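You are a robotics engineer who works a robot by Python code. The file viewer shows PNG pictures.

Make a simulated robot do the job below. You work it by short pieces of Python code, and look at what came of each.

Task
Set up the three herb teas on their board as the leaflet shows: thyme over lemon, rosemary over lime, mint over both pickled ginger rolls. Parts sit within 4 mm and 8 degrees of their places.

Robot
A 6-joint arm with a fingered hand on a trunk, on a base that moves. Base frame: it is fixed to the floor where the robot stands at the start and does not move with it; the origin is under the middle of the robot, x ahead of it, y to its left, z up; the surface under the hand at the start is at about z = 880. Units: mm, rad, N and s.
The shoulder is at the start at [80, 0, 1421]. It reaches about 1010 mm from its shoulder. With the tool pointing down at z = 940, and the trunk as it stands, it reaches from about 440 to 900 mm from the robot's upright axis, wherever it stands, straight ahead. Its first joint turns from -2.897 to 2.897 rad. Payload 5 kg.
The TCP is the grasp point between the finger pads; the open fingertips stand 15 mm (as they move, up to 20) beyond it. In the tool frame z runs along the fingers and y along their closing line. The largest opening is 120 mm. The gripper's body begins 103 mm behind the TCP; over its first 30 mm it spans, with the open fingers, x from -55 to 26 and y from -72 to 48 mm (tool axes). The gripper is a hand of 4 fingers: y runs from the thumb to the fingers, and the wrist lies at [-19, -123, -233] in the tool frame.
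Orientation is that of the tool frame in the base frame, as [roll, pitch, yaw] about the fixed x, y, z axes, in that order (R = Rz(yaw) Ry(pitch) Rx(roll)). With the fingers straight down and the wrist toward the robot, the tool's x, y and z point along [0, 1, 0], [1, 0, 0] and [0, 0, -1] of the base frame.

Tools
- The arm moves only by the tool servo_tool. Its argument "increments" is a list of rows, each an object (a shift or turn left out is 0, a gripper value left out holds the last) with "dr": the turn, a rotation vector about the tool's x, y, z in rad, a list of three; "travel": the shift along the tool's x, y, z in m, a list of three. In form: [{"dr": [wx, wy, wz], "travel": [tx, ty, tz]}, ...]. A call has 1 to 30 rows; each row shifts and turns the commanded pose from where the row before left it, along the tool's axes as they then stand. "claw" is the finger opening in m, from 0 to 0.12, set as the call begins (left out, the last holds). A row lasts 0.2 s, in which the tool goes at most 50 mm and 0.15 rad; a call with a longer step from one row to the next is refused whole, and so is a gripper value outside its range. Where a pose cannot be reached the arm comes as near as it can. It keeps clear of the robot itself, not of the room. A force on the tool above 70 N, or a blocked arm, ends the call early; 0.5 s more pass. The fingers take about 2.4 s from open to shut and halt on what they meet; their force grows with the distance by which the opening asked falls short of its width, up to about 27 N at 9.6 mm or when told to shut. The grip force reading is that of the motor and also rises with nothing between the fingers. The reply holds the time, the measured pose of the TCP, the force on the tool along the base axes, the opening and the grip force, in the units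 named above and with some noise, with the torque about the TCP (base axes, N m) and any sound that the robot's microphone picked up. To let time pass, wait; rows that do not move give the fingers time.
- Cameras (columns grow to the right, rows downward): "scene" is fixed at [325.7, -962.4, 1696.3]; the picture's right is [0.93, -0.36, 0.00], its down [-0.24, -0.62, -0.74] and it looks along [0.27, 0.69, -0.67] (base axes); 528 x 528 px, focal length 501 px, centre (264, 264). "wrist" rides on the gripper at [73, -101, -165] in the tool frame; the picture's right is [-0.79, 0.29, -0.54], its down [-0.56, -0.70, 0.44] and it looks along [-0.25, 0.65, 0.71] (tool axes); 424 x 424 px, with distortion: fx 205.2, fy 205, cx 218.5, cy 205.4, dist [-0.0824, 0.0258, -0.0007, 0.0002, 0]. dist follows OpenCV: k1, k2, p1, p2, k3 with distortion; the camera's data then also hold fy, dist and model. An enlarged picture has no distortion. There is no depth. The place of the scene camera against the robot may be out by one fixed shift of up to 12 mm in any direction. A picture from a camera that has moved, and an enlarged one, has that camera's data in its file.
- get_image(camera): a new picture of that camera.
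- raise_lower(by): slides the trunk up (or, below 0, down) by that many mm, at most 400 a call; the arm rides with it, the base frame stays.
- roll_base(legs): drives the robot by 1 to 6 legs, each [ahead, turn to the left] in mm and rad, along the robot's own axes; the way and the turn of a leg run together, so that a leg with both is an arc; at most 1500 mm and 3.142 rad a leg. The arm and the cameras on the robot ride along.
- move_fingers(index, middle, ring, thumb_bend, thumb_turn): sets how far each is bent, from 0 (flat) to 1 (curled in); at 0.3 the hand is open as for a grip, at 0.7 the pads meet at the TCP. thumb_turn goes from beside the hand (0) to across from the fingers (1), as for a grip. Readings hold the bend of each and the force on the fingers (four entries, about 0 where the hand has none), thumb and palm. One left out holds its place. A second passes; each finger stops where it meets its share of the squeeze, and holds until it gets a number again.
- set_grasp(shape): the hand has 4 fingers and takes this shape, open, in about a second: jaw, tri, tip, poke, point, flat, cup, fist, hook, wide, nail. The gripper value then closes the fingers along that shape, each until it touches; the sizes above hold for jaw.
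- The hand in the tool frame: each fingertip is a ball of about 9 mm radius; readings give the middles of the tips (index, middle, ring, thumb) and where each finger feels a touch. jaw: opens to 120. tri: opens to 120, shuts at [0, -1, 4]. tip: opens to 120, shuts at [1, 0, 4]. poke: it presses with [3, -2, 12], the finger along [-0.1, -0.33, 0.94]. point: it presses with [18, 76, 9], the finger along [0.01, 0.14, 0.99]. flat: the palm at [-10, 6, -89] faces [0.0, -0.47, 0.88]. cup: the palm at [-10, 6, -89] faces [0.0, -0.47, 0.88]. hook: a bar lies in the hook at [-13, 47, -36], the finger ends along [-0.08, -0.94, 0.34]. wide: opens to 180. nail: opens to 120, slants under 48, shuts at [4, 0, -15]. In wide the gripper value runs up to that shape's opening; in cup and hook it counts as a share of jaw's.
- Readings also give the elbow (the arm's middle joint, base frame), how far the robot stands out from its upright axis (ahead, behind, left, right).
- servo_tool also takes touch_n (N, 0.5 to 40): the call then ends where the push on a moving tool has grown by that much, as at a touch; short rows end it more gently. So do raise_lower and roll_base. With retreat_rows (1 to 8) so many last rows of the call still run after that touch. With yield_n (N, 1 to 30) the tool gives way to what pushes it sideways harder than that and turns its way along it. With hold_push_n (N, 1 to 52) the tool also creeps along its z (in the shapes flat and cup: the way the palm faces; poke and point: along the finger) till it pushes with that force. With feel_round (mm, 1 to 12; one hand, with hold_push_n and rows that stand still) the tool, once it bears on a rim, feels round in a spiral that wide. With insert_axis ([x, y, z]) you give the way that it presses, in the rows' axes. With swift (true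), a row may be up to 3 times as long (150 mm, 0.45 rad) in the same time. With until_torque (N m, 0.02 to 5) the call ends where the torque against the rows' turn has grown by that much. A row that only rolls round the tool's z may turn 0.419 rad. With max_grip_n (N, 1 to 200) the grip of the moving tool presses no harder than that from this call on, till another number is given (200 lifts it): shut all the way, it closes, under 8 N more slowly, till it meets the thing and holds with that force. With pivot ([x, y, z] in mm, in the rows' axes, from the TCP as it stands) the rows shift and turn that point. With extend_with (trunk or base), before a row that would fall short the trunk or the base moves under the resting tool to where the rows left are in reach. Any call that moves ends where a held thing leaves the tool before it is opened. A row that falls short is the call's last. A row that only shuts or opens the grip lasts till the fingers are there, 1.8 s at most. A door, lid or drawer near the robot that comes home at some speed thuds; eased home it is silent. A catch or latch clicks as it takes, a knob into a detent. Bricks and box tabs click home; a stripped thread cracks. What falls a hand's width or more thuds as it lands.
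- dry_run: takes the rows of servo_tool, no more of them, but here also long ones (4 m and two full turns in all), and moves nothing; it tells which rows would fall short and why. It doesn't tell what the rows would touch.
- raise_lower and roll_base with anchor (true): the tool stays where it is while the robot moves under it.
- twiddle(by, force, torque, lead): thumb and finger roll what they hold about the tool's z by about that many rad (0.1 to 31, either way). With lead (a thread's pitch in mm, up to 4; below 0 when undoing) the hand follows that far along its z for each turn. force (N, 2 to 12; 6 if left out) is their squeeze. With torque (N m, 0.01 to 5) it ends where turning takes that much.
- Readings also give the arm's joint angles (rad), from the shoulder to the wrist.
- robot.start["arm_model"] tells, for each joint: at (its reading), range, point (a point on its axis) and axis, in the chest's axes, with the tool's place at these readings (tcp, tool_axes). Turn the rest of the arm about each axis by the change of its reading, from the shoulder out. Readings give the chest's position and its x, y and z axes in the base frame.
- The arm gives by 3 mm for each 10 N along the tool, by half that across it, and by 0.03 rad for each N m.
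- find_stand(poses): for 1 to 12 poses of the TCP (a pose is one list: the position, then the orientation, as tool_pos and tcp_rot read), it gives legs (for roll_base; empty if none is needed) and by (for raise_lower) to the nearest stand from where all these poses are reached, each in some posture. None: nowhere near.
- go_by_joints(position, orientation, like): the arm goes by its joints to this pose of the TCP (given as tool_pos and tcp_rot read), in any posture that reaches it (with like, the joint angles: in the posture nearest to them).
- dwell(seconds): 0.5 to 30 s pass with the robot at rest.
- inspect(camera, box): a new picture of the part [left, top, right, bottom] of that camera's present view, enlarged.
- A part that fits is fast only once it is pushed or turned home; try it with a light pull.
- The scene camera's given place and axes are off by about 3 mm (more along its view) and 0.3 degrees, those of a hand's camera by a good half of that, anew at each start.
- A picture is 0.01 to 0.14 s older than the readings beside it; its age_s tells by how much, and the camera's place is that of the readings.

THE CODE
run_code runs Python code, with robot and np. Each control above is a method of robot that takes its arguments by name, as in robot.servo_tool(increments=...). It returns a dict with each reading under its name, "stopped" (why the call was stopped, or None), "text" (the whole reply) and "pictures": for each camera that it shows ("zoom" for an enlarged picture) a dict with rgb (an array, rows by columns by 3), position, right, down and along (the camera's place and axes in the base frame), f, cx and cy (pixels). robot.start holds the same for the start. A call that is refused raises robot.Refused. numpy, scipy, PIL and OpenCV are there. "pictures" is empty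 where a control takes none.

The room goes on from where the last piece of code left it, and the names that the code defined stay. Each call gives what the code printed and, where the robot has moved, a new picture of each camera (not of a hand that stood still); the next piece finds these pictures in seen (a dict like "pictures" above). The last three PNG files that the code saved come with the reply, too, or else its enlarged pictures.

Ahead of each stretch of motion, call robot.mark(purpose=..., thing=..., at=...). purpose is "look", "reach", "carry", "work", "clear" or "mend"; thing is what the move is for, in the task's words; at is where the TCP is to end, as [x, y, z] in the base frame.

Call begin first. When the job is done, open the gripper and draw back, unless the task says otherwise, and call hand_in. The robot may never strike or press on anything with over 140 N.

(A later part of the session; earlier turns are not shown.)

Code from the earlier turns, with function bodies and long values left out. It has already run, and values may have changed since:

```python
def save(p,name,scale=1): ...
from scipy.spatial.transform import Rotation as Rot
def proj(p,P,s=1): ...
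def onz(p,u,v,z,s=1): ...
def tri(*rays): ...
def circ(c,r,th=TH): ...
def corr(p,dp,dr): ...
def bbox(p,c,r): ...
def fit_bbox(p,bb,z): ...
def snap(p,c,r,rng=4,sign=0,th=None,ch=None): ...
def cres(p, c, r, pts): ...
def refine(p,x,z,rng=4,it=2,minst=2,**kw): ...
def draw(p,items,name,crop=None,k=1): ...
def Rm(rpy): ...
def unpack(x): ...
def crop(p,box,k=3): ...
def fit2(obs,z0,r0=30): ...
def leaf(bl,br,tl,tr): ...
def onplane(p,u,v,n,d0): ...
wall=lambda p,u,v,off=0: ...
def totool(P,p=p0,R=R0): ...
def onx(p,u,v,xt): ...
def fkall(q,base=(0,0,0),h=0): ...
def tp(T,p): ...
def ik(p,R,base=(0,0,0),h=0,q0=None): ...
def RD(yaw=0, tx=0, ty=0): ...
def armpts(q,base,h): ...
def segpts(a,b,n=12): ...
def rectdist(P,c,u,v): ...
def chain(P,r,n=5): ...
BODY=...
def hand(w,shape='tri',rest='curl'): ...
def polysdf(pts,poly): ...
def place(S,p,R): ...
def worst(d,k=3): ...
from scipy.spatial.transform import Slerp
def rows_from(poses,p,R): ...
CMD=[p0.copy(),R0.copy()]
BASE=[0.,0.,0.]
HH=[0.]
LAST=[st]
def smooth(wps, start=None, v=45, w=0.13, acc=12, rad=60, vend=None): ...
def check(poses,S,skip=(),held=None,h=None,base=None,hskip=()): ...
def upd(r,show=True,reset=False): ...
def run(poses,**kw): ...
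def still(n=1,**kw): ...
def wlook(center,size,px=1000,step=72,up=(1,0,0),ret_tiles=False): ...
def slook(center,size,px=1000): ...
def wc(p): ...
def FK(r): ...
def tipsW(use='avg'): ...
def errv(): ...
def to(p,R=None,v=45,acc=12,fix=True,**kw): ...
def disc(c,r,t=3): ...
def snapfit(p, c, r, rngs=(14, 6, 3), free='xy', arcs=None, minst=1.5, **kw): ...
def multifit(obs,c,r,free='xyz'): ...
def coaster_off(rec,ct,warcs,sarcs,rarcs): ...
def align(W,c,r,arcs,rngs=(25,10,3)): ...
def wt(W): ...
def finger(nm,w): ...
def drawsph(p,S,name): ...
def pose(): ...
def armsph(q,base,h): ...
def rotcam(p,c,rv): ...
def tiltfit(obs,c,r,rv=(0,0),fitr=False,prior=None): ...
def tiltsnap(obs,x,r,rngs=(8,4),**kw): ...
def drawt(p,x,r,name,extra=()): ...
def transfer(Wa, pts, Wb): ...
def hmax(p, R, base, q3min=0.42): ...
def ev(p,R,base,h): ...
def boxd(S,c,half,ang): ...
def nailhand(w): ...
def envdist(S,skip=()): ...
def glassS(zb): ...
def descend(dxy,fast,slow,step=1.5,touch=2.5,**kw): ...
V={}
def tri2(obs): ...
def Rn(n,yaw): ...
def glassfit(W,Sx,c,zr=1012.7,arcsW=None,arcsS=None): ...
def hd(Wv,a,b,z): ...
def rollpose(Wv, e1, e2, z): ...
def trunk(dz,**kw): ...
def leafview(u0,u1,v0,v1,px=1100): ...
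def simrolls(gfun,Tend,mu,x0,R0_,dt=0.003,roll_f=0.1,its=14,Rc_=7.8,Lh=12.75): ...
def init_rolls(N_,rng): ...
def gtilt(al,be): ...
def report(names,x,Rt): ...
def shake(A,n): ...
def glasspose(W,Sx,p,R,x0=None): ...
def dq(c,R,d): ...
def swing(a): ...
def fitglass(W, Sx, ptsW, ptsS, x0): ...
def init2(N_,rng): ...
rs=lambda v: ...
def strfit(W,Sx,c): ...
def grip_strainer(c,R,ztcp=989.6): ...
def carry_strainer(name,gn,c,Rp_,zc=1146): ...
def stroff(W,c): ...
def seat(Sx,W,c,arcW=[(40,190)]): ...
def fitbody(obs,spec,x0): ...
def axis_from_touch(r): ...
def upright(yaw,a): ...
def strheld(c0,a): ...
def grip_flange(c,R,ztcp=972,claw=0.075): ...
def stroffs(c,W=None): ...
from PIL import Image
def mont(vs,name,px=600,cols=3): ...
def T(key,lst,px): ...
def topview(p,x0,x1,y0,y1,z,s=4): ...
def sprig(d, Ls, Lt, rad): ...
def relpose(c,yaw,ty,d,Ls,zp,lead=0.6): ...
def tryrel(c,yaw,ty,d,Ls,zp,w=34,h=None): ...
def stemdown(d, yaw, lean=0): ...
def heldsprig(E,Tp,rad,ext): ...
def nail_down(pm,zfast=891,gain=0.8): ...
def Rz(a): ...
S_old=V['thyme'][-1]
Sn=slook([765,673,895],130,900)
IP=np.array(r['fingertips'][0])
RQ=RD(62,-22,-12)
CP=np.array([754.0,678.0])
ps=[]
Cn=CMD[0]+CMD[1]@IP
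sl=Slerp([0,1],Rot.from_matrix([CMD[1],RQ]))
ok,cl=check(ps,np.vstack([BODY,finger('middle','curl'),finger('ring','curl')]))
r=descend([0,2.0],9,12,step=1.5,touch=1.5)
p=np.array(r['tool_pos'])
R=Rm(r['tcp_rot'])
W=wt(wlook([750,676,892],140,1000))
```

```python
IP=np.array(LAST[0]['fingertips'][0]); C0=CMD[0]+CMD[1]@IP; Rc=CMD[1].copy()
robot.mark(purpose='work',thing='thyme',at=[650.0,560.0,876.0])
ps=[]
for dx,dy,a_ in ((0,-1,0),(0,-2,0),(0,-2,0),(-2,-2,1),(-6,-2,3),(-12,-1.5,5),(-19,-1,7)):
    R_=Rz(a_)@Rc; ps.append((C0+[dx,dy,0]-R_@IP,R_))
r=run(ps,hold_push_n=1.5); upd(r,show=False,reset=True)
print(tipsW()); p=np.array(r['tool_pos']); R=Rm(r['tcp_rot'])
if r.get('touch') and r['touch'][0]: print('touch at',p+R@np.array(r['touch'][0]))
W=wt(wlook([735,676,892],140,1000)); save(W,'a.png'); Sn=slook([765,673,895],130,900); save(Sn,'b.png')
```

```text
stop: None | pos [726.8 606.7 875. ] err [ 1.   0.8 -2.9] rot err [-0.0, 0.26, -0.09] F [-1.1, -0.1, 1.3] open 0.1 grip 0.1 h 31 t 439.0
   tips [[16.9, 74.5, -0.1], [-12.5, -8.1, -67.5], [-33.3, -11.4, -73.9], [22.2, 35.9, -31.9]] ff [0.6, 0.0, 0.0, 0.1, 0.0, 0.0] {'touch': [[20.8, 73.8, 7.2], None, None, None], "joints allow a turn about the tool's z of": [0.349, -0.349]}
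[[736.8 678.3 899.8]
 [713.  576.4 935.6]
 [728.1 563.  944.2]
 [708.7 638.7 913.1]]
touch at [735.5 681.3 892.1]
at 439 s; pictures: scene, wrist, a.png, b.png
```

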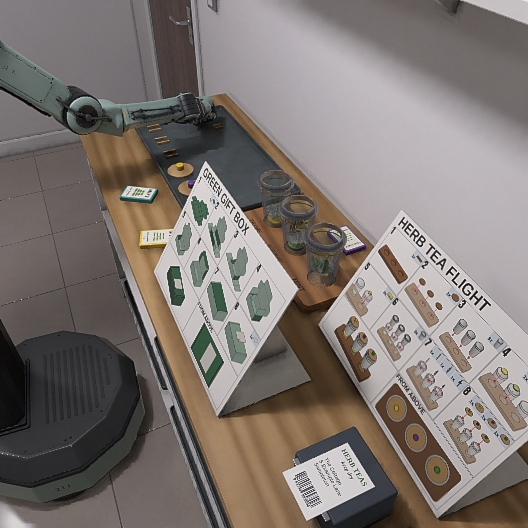

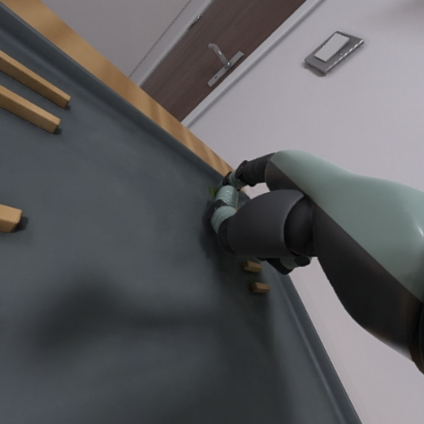

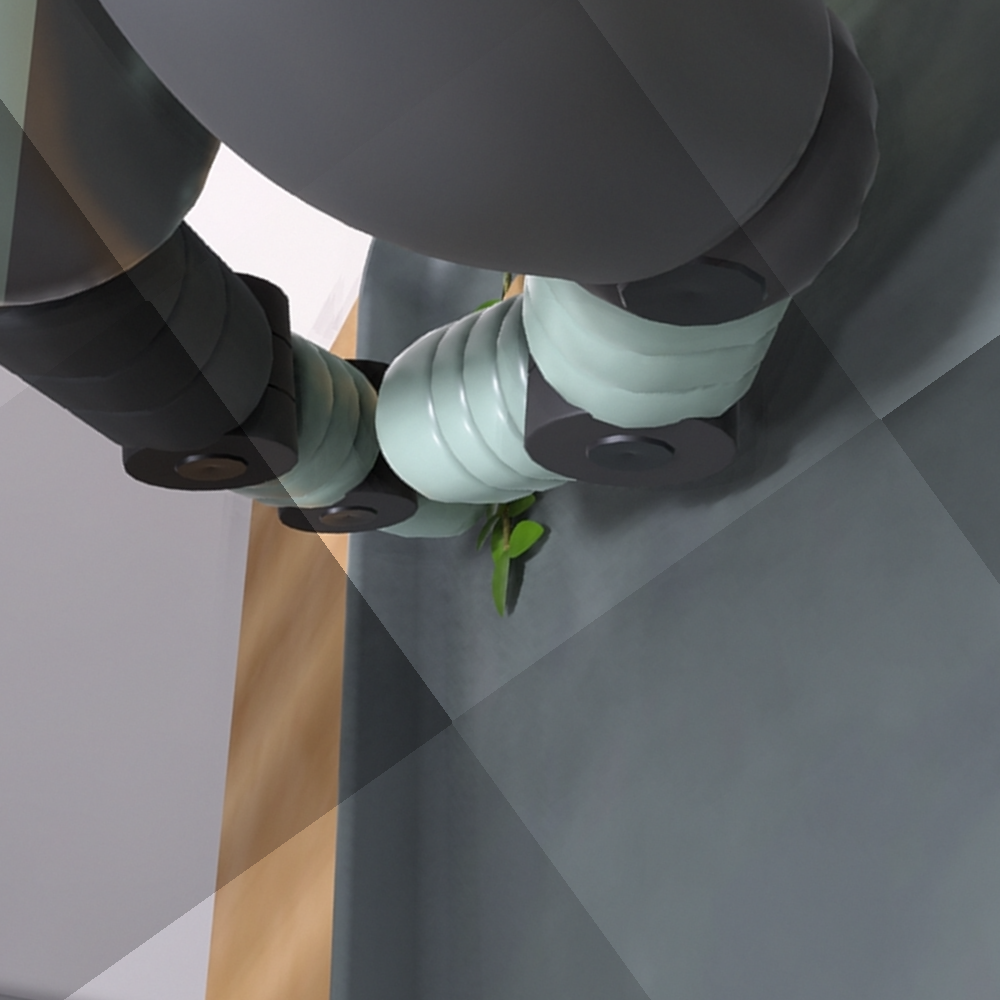

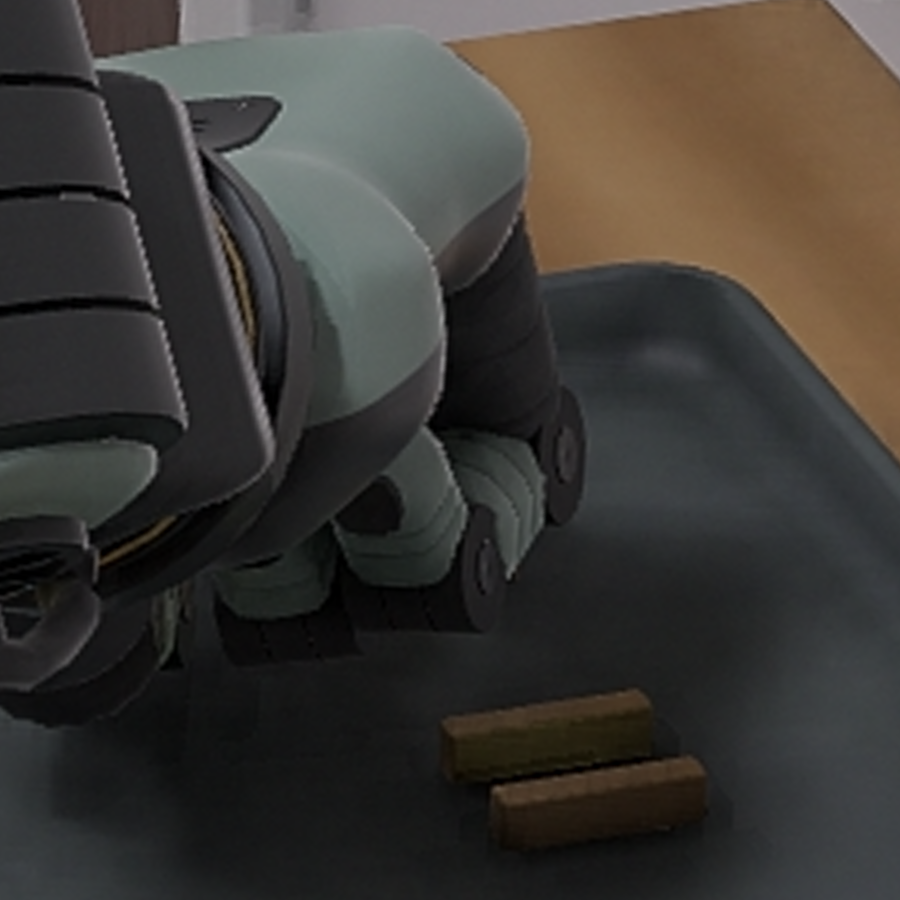

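```python
print(onz(W,501,614,890),onz(W,509,557,892.4),onz(W,508,275,892.4))
IP=np.array(LAST[0]['fingertips'][0]); C0=CMD[0]+CMD[1]@IP; Rc=CMD[1].copy()
ps=smooth([(CMD[0]+[-52,-3,0],Rc),(CMD[0]+[-78,-46,0],Rc)],v=12,acc=4,rad=12)
ok,cl=check(ps,BODY)
if ok and cl>10:
    r=run(ps,hold_push_n=1.5); upd(r,show=False,reset=True)
    print(tipsW()); p=np.array(r['tool_pos']); R=Rm(r['tcp_rot'])
    W=wt(wlook([665,630,892],140,1000)); save(W,'a.png'); Sn=slook([680,630,895],180,900); save(Sn,'b.png')
```

```text
[719.1 681.  890. ] [722.7 673.3 892.4] [778.2 673.  892.4]
rows 12 ikerr 0.0 q3min 0.81 q5max 0.81 dq 0.06 [('ly', 79.5), ('arm-ly', 92.5), ('lp', 135.8), ('wall', 137.4)]
stop: None | pos [653.  565.3 869.9] err [ 4.2  4.6 -5.1] rot err [0.53, -0.19, 0.28] F [1.1, 1.9, 5.9] open 0.1 grip 0.1 h 31 t 441.9
   tips [[16.9, 78.2, -0.3], [-12.5, -8.1, -67.5], [-33.3, -11.4, -73.9], [22.2, 35.9, -31.9]] ff [5.0, 0.0, 0.1, 0.1, 0.0, 0.0] {'touch': [[19.1, 75.2, 4.0], None, None, None], "joints allow a turn about the tool's z of": [0.524, -1.571]}
[[663.7 639.8 897. ]
 [639.1 534.4 930.1]
 [654.3 520.9 938.7]
 [634.6 596.9 908.2]]
at 442 s; pictures: scene, wrist, a.png, b.png
```

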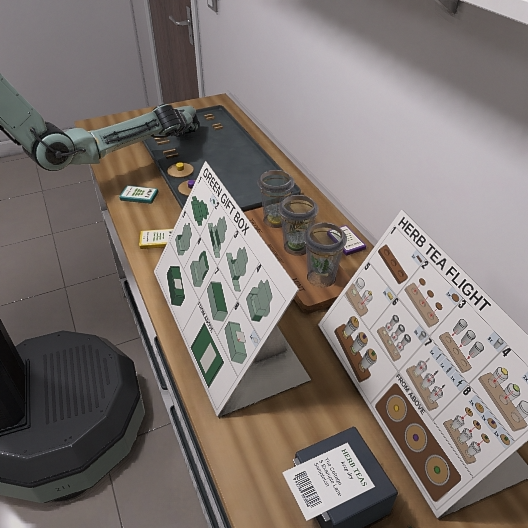

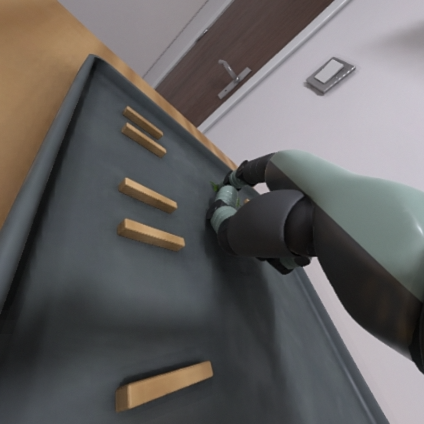

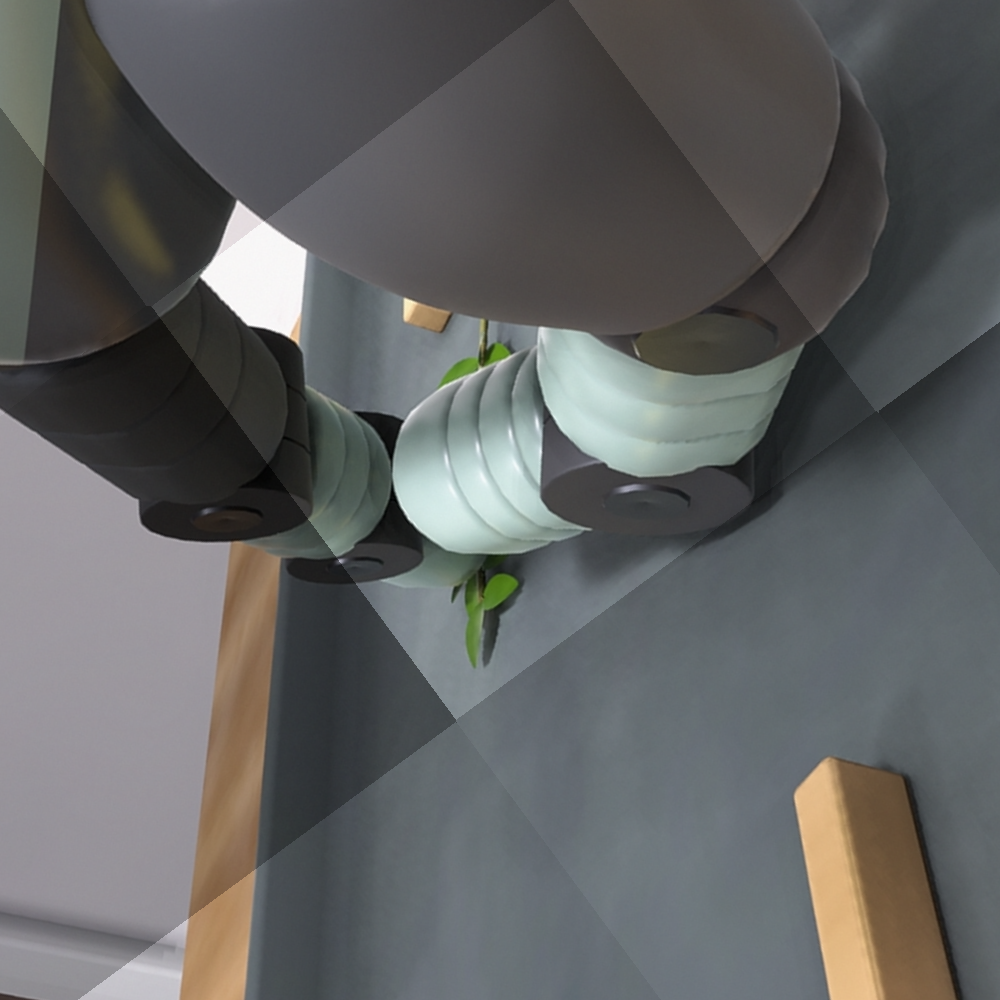

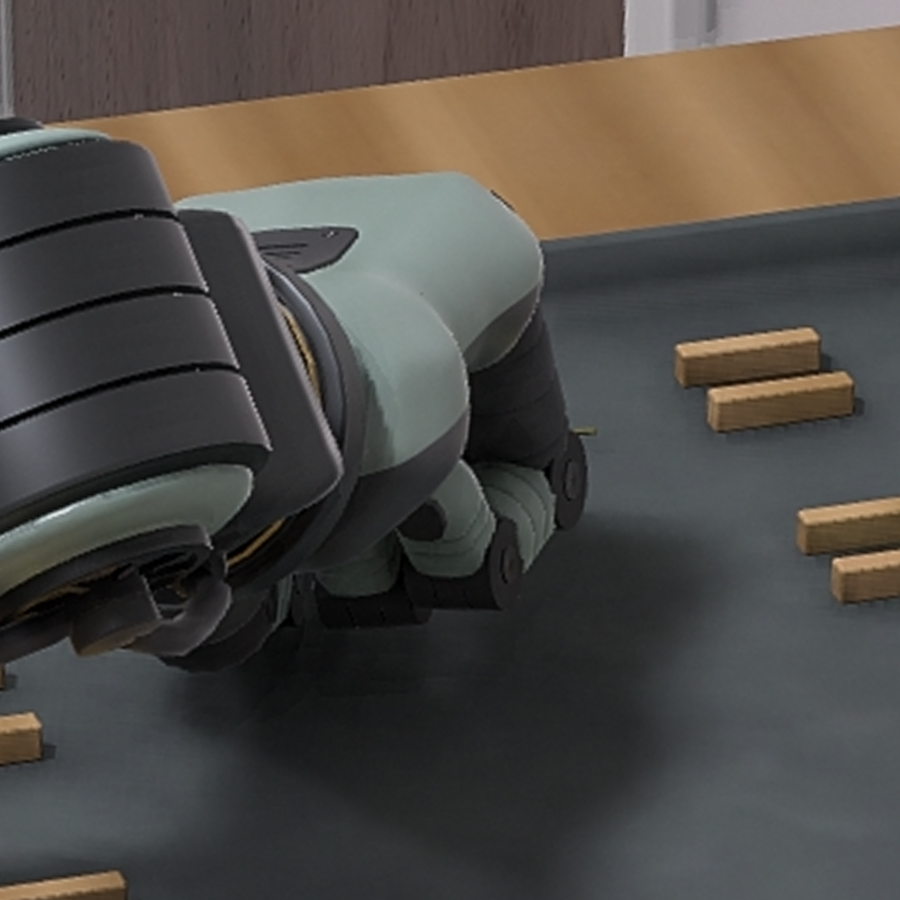

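```python
print(onz(W,474,667,890),onz(W,482,600,892),onz(W,484,320,892.4),onz(Sn,597,432,892.4))
RT=RD(85,0,-14); pt=np.array([672.0,637.0]); pp=np.r_[pt,945]-RT@[3.5,0,-15]
Rh=Slerp([0,1],Rot.from_matrix([CMD[1],RT]))([0.15])[0].as_matrix()
ps=smooth([(CMD[0]+[0,3,22],Rh),(pp,RT)],v=24,acc=8,rad=15)
ok,cl=check(ps,BODY)
print([round((p_+R_@IP)[2]) for p_,R_ in ps])
if ok and cl>10:
    robot.mark(purpose='reach',thing='thyme',at=[float(pp[0]),float(pp[1]),881.0])
    r=run(ps)
    if not r['stopped']:
        upd(robot.set_grasp(shape='nail'))
        W=wt(wlook([678,638,892],130,1000)); Sx=slook([678,638,892],150,900)
        Image.fromarray(topview(W,620,740,590,690,892,8)).save('a.png'); save(Sx,'b.png')
```

```text
[646.8 645.  890. ] [652.7 637.6 892. ] [708.7 636.7 892.4] [711.8 637.  892.4]
rows 8 ikerr 0.0 q3min 0.96 q5max 1.13 dq 0.08 [('ly', 82.5), ('arm-ly', 93.5), ('lp', 138.7), ('arm-lp', 142.2)]
[900, 909, 915, 919, 922, 925, 927, 927]
stop: None | pos [679.3 636.5 929.2] err [ 0.3  0.1 -2.1] rot err [-0.62, 0.36, 0.05] F [0.0, 0.2, 0.5] open 115.1 grip 0.0 h 31 t 444.0
   tips [[18.4, 74.6, -0.5], [-12.5, -8.1, -67.5], [-33.3, -11.4, -73.9], [22.2, 35.9, -31.9]] ff [0.0, 0.0, 0.0, 0.0, 0.0, 0.0] {"joints allow a turn about the tool's z of": [2.094, -0.349]}
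stop: None | pos [679.4 636.2 928.8] err [ 0.4 -0.2 -2.5] rot err [-0.51, 0.35, 0.08] F [0.4, -0.3, -0.4] open 109.0 grip 0.2 h 31 t 444.9
   tips [[0.7, 68.8, 2.6], [-11.5, -5.6, -55.8], [-32.8, -9.2, -66.0], [0.6, -65.4, 3.4]] ff [0.0, 0.0, 0.0, 0.0, 0.0, 0.1] {}
at 447 s; pictures: scene, wrist, a.png, b.png
```

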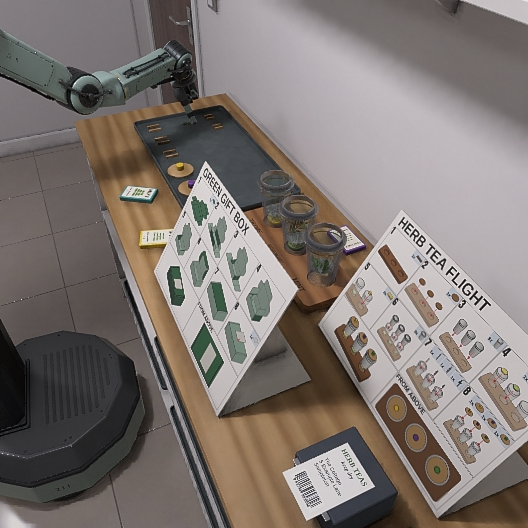

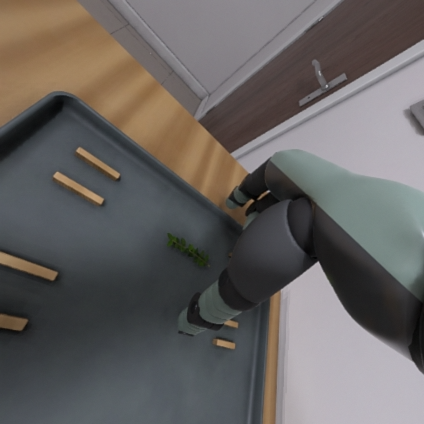

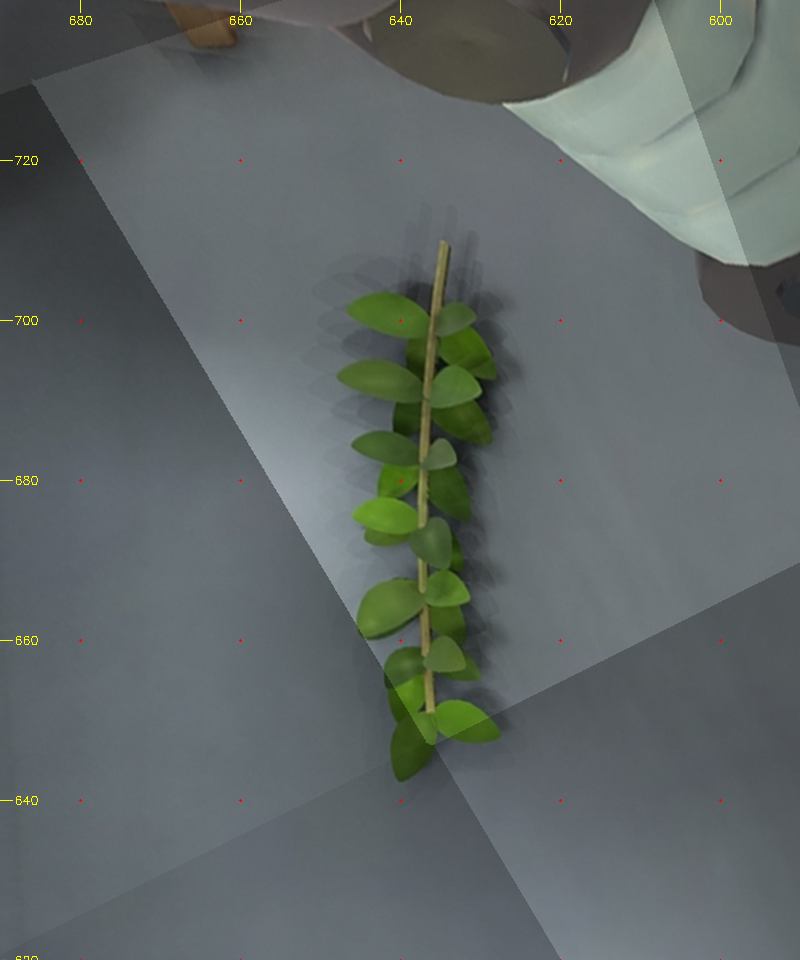

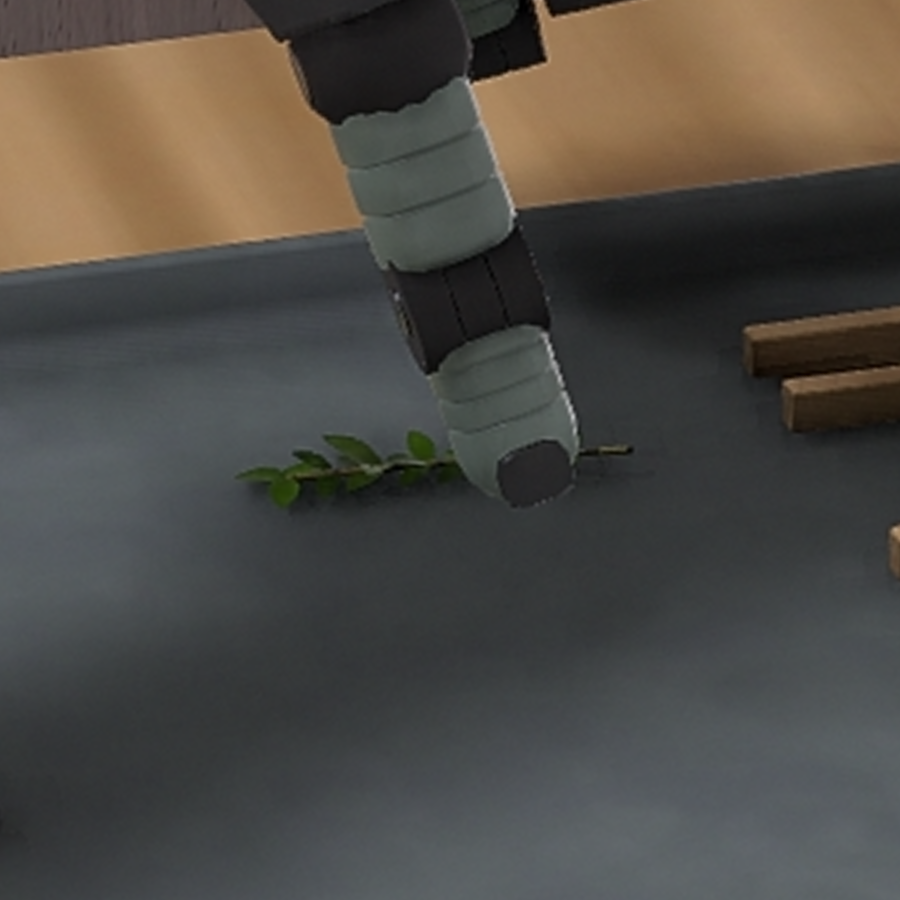

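```python
RT=RD(89,0,-14); pt=np.array([672.0,636.6]); p0=CMD[0].copy(); t=np.r_[pt,914]-RT@[3.3,-0.8,-15]-errv()*[0.5,0.5,0]
sl=Slerp([0,1],Rot.from_matrix([CMD[1],RT]))
fr=[0.03,0.08,0.15,0.23,0.32,0.42,0.54,0.68,0.84,1.0]
ps=[(np.r_[p0[:2]+(t[:2]-p0[:2])*min(1,f*2),p0[2]+(t[2]-p0[2])*f],sl([min(1,f*2)])[0].as_matrix()) for f in fr]
r=run(ps,claw=0.025)
if not r['stopped'] and r['opening']<30:
    tw=tipsW(); d_=pt-(tw[0,:2]+tw[3,:2])/2; print('d',d_,tw[[0,3]])
    r=descend(d_*0.6 if np.abs(d_).max()>1.3 else [0,0],r['tool_pos'][2]-886.5,10.5,step=1.5,touch=3)
    print(tipsW())
W=wt(wlook([672,637,892],130,1000)); Sx=slook([672,637,895],150,900); save(W,'a.png'); save(Sx,'b.png')
```

```text
stop: None | pos [678.2 637.  895.4] err [-0.4 -0.4 -4.8] rot err [-0.53, 0.2, -0.43] F [-0.5, 0.0, -0.4] open 24.2 grip 0.0 h 31 t 451.8
   tips [[4.2, 21.2, -14.8], [-11.5, -5.6, -55.8], [-33.0, -8.3, -65.3], [3.3, -23.7, -16.0]] ff [0.0, 0.0, 0.0, 0.1, 0.0, 0.0] {"joints allow a turn about the tool's z of": [2.094, -0.175]}
d [1.1 0.5] [[671.1 658.5 908.6]
 [670.6 613.6 910.4]]
stop: stopped in row 9: the force on the tool changed by as much as was asked; the commanded pose now lies on the row's line, as far along as the tool got | pos [676.5 637.7 882.1] err [0. 0. 0.] rot err [0.0, 0.0, 0.0] F [-0.2, -0.8, 1.4] open 25.0 grip 0.0 h 31 t 454.0
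   tips [[4.2, 21.2, -14.8], [-11.5, -5.6, -55.8], [-33.0, -8.3, -65.3], [3.3, -23.7, -16.0]] ff [1.7, 0.0, 0.0, 0.1, 0.1, 0.0] {'touch': [[8.1, 16.2, -6.4], None, None, None], "joints allow a turn about the tool's z of": [2.094, -0.175], 'stopped in row 9': "the force on the tool changed by as much as was asked; the commanded pose now lies on the row's line, as far along as the tool got"}
[[669.4 659.2 895.3]
 [674.2 632.7 939.1]
 [692.8 629.7 953.5]
 [668.9 614.3 897.1]]
at 454 s; pictures: scene, wrist, a.png, b.png
```

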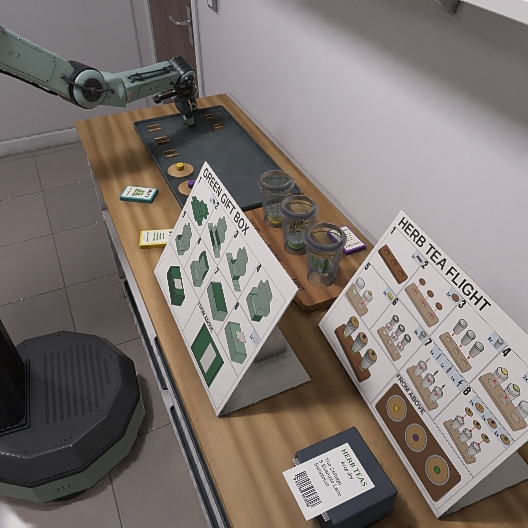

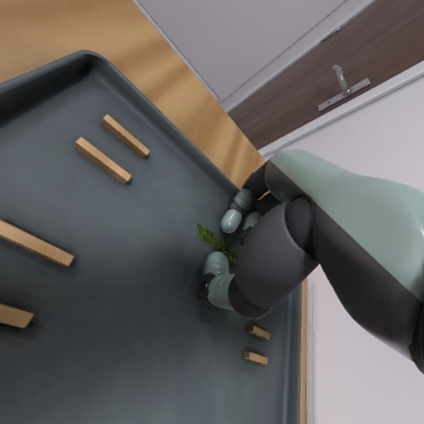

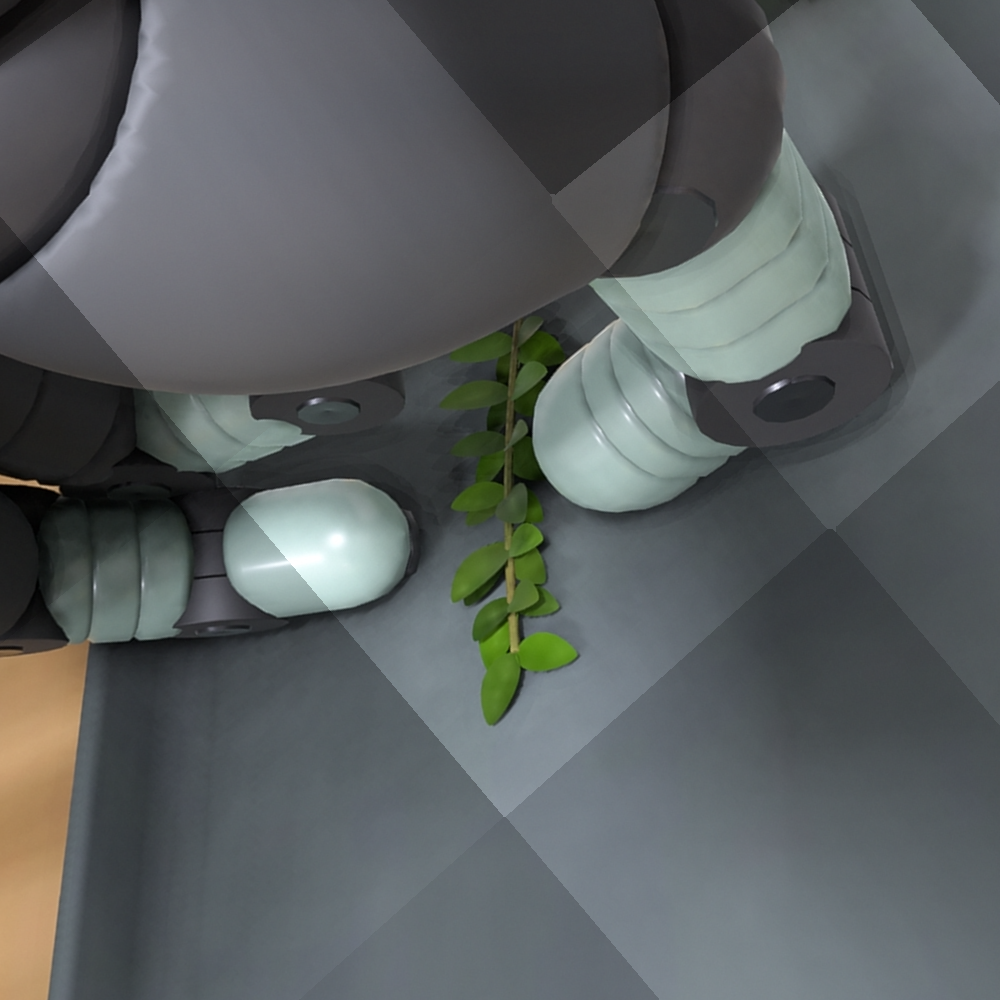

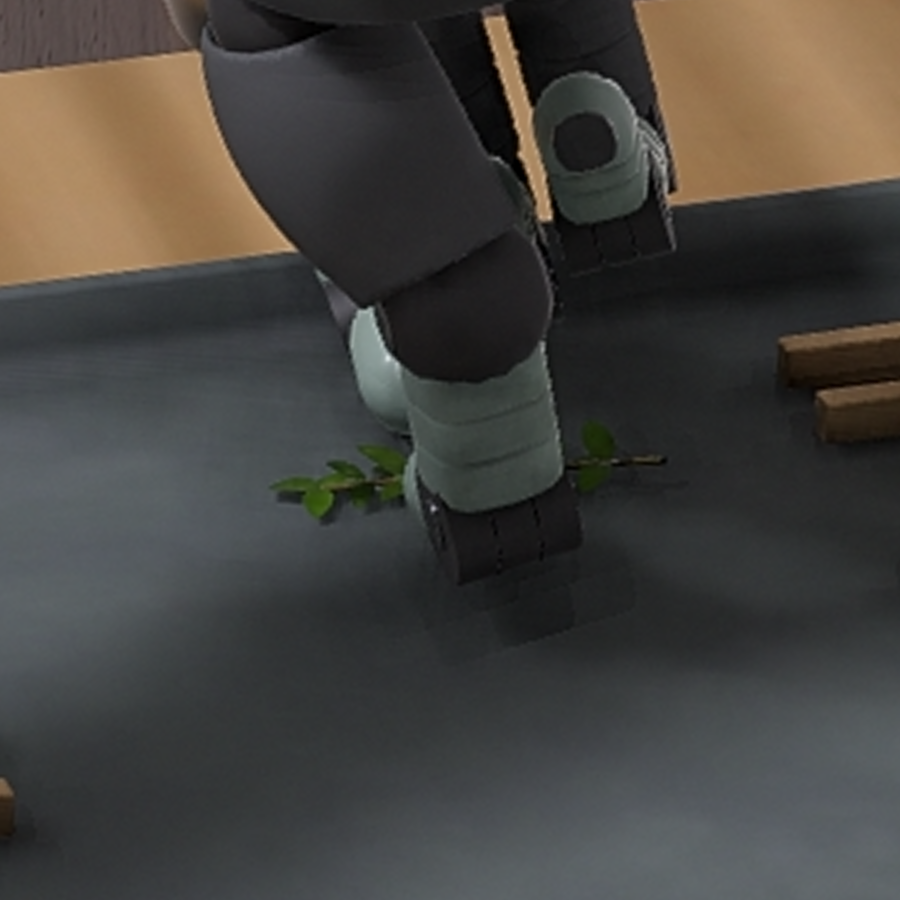

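```python
r=robot.servo_tool(increments=[{'travel':[0,0,0]}]*2,claw=0.0,max_grip_n=5,hold_push_n=3); upd(r,reset=True)
W=wt(wlook([672,637,892],130,1000)); save(W,'a.png')
if r['opening']>2.5 and r['finger forces'][0]>2 and r['finger forces'][4]>2:
    robot.mark(purpose='carry',thing='thyme',at=[735.0,-11.0,1050.0])
    p0=CMD[0].copy()
    r=run([(p0+[0,0,z],CMD[1]) for z in (4,11,19,27)])
    p=np.array(r['tool_pos']); R=Rm(r['tcp_rot'])
    W=wt(wlook(p+R@[0,0,-10],130,1000)); Sx=slook(p+R@[0,0,-10],150,900); save(W,'b.png'); save(Sx,'c.png')
```

```text
stop: None | pos [676.5 637.9 882.6] err [0. 0. 0.] rot err [0.0, 0.0, 0.0] F [-0.6, 0.4, 2.8] open 2.8 grip 4.9 h 31 t 456.1
   tips [[5.1, 9.1, -13.7], [-11.0, -3.7, -64.5], [-33.3, -7.1, -74.0], [3.0, -12.8, -16.7]] ff [8.8, 0.0, 0.0, 0.0, 5.6, 0.0] {'mean force': [0.27, 0.31, 2.47], 'touch': [[4.7, 2.5, -7.6], None, None, [3.1, -8.2, -9.0]], "joints allow a turn about the tool's z of": [2.094, -0.175]}
stop: None | pos [677.4 638.6 908.6] err [ 0.9  0.7 -1. ] rot err [-0.11, 0.12, 0.14] F [-0.5, 0.2, -0.6] open 1.9 grip 2.8 h 31 t 457.4
   tips [[6.3, 7.9, -14.7], [-11.0, -3.5, -63.6], [-33.9, -6.5, -73.0], [3.2, -13.6, -16.2]] ff [4.6, 0.1, 0.1, 0.0, 3.7, 0.1] {'touch': [[0.9, 2.3, -8.3], None, None, [2.9, -8.1, -7.3]], "joints allow a turn about the tool's z of": [2.094, -0.349]}
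at 457 s; pictures: scene, wrist, a.png, b.png, c.png
```

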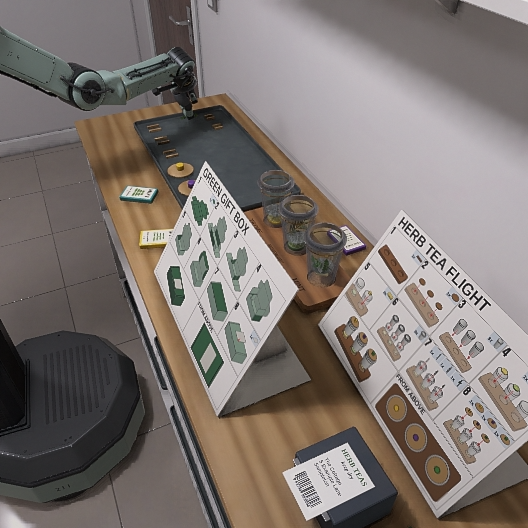

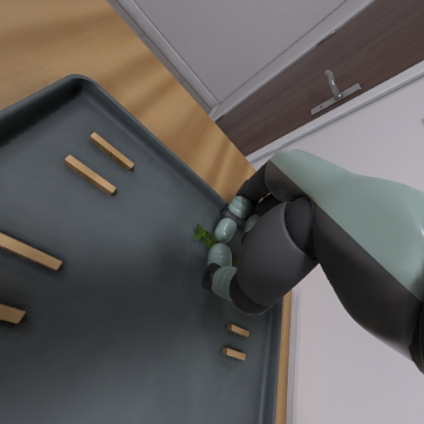

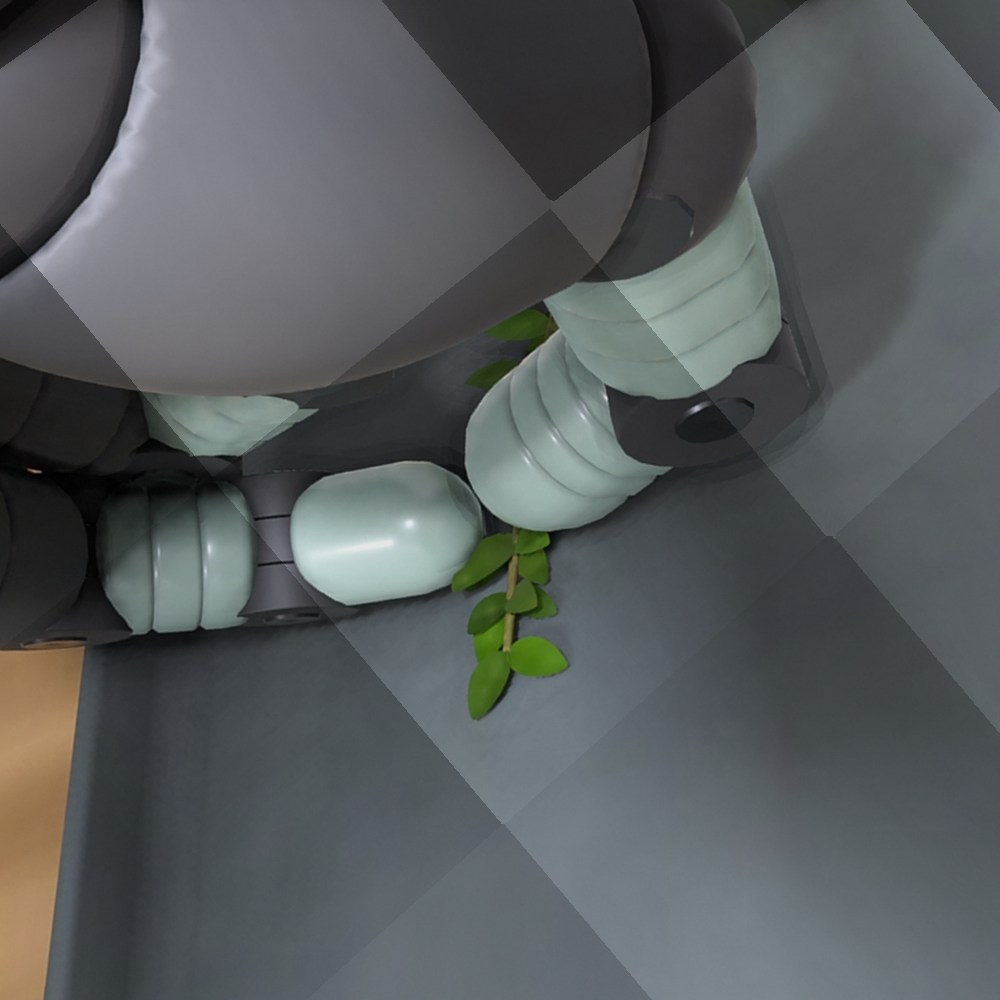

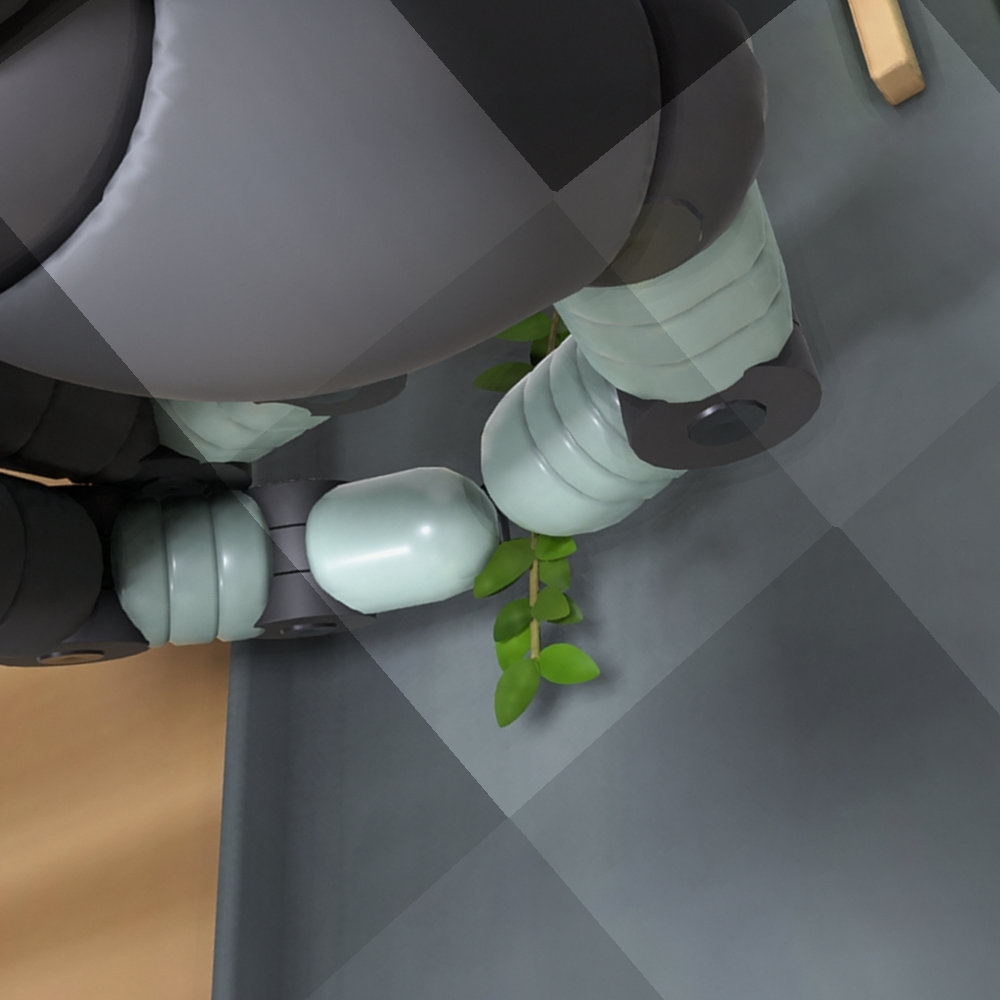

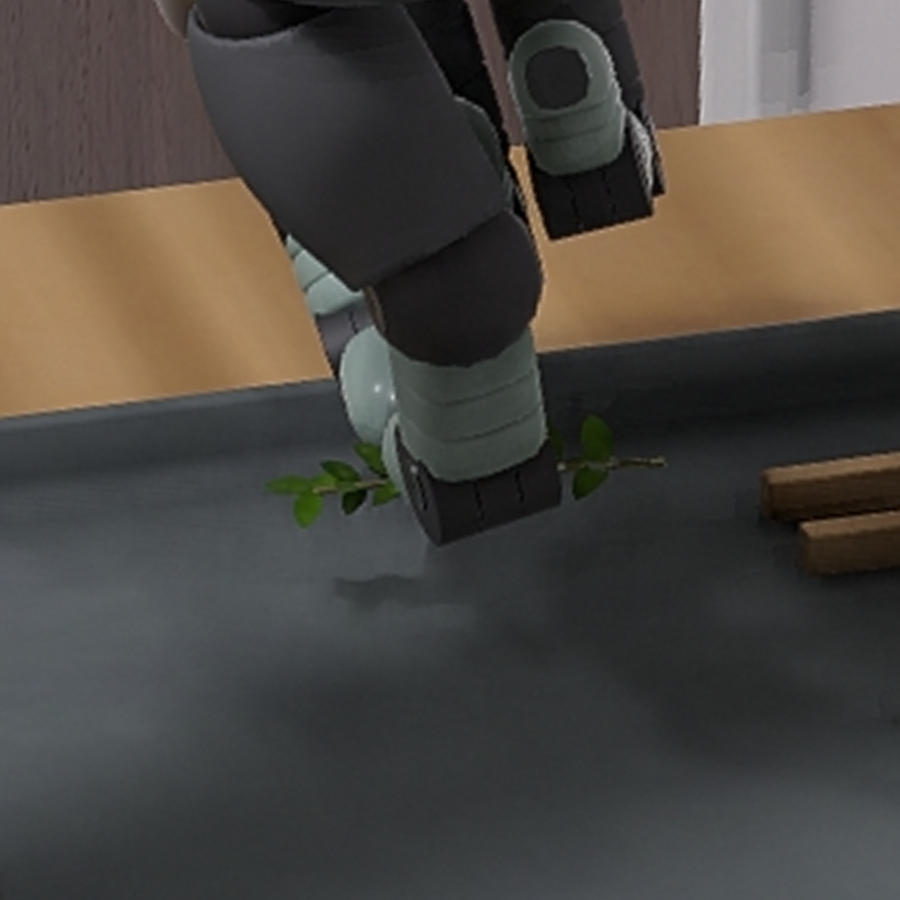

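```python
tl=tri2([(W,(502,726)),(Sx,(266,487))])[0]; nd=tri2([(W,(537,658)),(Sx,(315,491))])[0]; en=onz(Sx,663,462,nd[2]+0.5)
print(tl,nd,en,np.linalg.norm(en-nd))
Et=totool(np.array([nd[0]+58.5,nd[1]-4.5,nd[2]+0.5]),p,R); Tt=totool(tl,p,R); print(Et,Tt,proj(Sx,p+R@Et))
Ct=(Et+Tt)/2; HT=heldsprig(Et,Tt,8,4)
s1=np.array([730.8,-10.8])
for ty in (36,42,48):
  for yaw in (-40,-50,-60,-70):
    for zp in np.arange(1036,1075,3):
        Rr=RD(yaw,0,ty); pp=np.r_[s1,zp]-Rr@Ct
        q,e=ik(pp,Rr,BASE,HH[0],[0,0.7,0,1.2,-0.2,-1.0,1.0]); dd=envdist(np.vstack([armsph(q,BASE,HH[0]),place(nailhand(24),pp,Rr)]))
        if min(v for k,v in dd.items() if k!='gift')>7: print(ty,yaw,zp,round(e,1),q[3:].round(2).tolist(),worst(dd,3),(Rr@(Et-Tt)).round(0)); break
```

```text
[645.  643.4 912.6] [651.9 636.9 914.2] [710.5 634.3 914.7] 58.59047477304474
[-33.6  -5.5   2. ] [ 30.6   4.  -11.7] [[665.4 466.7]]
36 -40 1045 0.0 [1.62, 0.36, -1.25, 0.46] [('gift', 6.2), ('I1', 8.2), ('I2', 18.1)] [-36. -28. -49.]
36 -50 1045 0.0 [1.69, 0.18, -1.22, 0.67] [('I1', 8.2), ('gift', 11.0), ('G1', 19.0)] [-40. -21. -49.]
36 -60 1045 0.0 [1.72, -0.01, -1.22, 0.89] [('I1', 8.2), ('G1', 19.0), ('gift', 26.0)] [-43. -14. -49.]
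36 -70 1045 0.0 [1.73, -0.21, -1.24, 1.11] [('I1', 8.2), ('G1', 19.0), ('I2', 33.7)] [-45.  -6. -49.]
42 -40 1045 0.0 [1.6, 0.47, -1.19, 0.45] [('gift', -10.4), ('I1', 7.5), ('I2', 14.7)] [-32. -23. -53.]
42 -50 1045 0.0 [1.68, 0.28, -1.14, 0.67] [('gift', -8.3), ('I1', 7.5), ('G1', 15.8)] [-36. -18. -53.]
42 -60 1045 0.0 [1.73, 0.07, -1.12, 0.9] [('I1', 7.5), ('gift', 10.5), ('G1', 16.0)] [-38. -11. -53.]
42 -70 1045 0.0 [1.75, -0.15, -1.14, 1.15] [('I1', 7.5), ('G1', 16.2), ('I2', 32.9)] [-40.  -4. -53.]
48 -40 1048 0.0 [1.58, 0.58, -1.14, 0.43] [('gift', -25.0), ('I1', 8.7), ('I2', 12.9)] [-28. -19. -57.]
48 -50 1048 0.0 [1.68, 0.39, -1.07, 0.66] [('gift', -25.3), ('I1', 8.7), ('G1', 13.9)] [-31. -14. -57.]
48 -60 1048 0.0 [1.74, 0.15, -1.03, 0.91] [('gift', -1.6), ('I1', 8.7), ('G1', 14.1)] [-33.  -8. -57.]
48 -70 1048 0.0 [1.77, -0.1, -1.03, 1.18] [('I1', 8.7), ('G1', 14.3), ('gift', 24.4)] [-34.  -2. -57.]
at 457 s; pictures: none, as the robot has not moved
```

```python
Rr=RD(-68,0,40); pp=np.r_[s1,1049]-Rr@Ct
ps=smooth([([680,585,965],RD(72,0,-10)),([715,260,1060],RD(-5,0,15)),(pp+[0,14,42],Rr),(pp,Rr)],rad=30,v=45,acc=10,w=0.14)
ok,cl=check(ps,nailhand(10),held=HT)
if ok and cl>5:
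    r=run(ps)
    p=np.array(r['tool_pos']); R=Rm(r['tcp_rot'])
    W=wt(wlook(p+R@Ct,150,1000)); Sx=slook(p+R@Ct,180,900)
    draw(W,[(np.r_[s1,1037],37.2)],'a.png'); draw(Sx,[(np.r_[s1,1038.5],37.2)],'b.png')
    print(p+R@Et,p+R@Tt)
```

```text
rows 26 ikerr 0.0 q3min 0.89 q5max 1.54 dq 0.13 [('held-I1', 9.8), ('I1', 11.4), ('held-G1', 13.3), ('G1', 21.0)]
stop: None | pos [ 739.6  -10.2 1044.8] err [ 4.6 -0.3 -1.5] rot err [0.04, 0.09, 0.46] F [-0.4, -0.8, -0.1] open 0.2 grip 3.0 h 31 t 463.0
   tips [[6.2, 8.4, -14.3], [-11.0, -3.5, -63.6], [-33.9, -6.5, -73.0], [3.2, -13.6, -16.2]] ff [5.6, 0.1, 0.0, 0.0, 3.8, 0.0] {'touch': [[2.1, 2.4, -8.0], None, None, [1.6, -8.5, -6.7]], "joints allow a turn about the tool's z of": [2.269, -3.665]}
[ 714.8  -14.4 1021.7] [ 755.9   -7.8 1073.4]
at 463 s; pictures: scene, wrist, a.png, b.png
```

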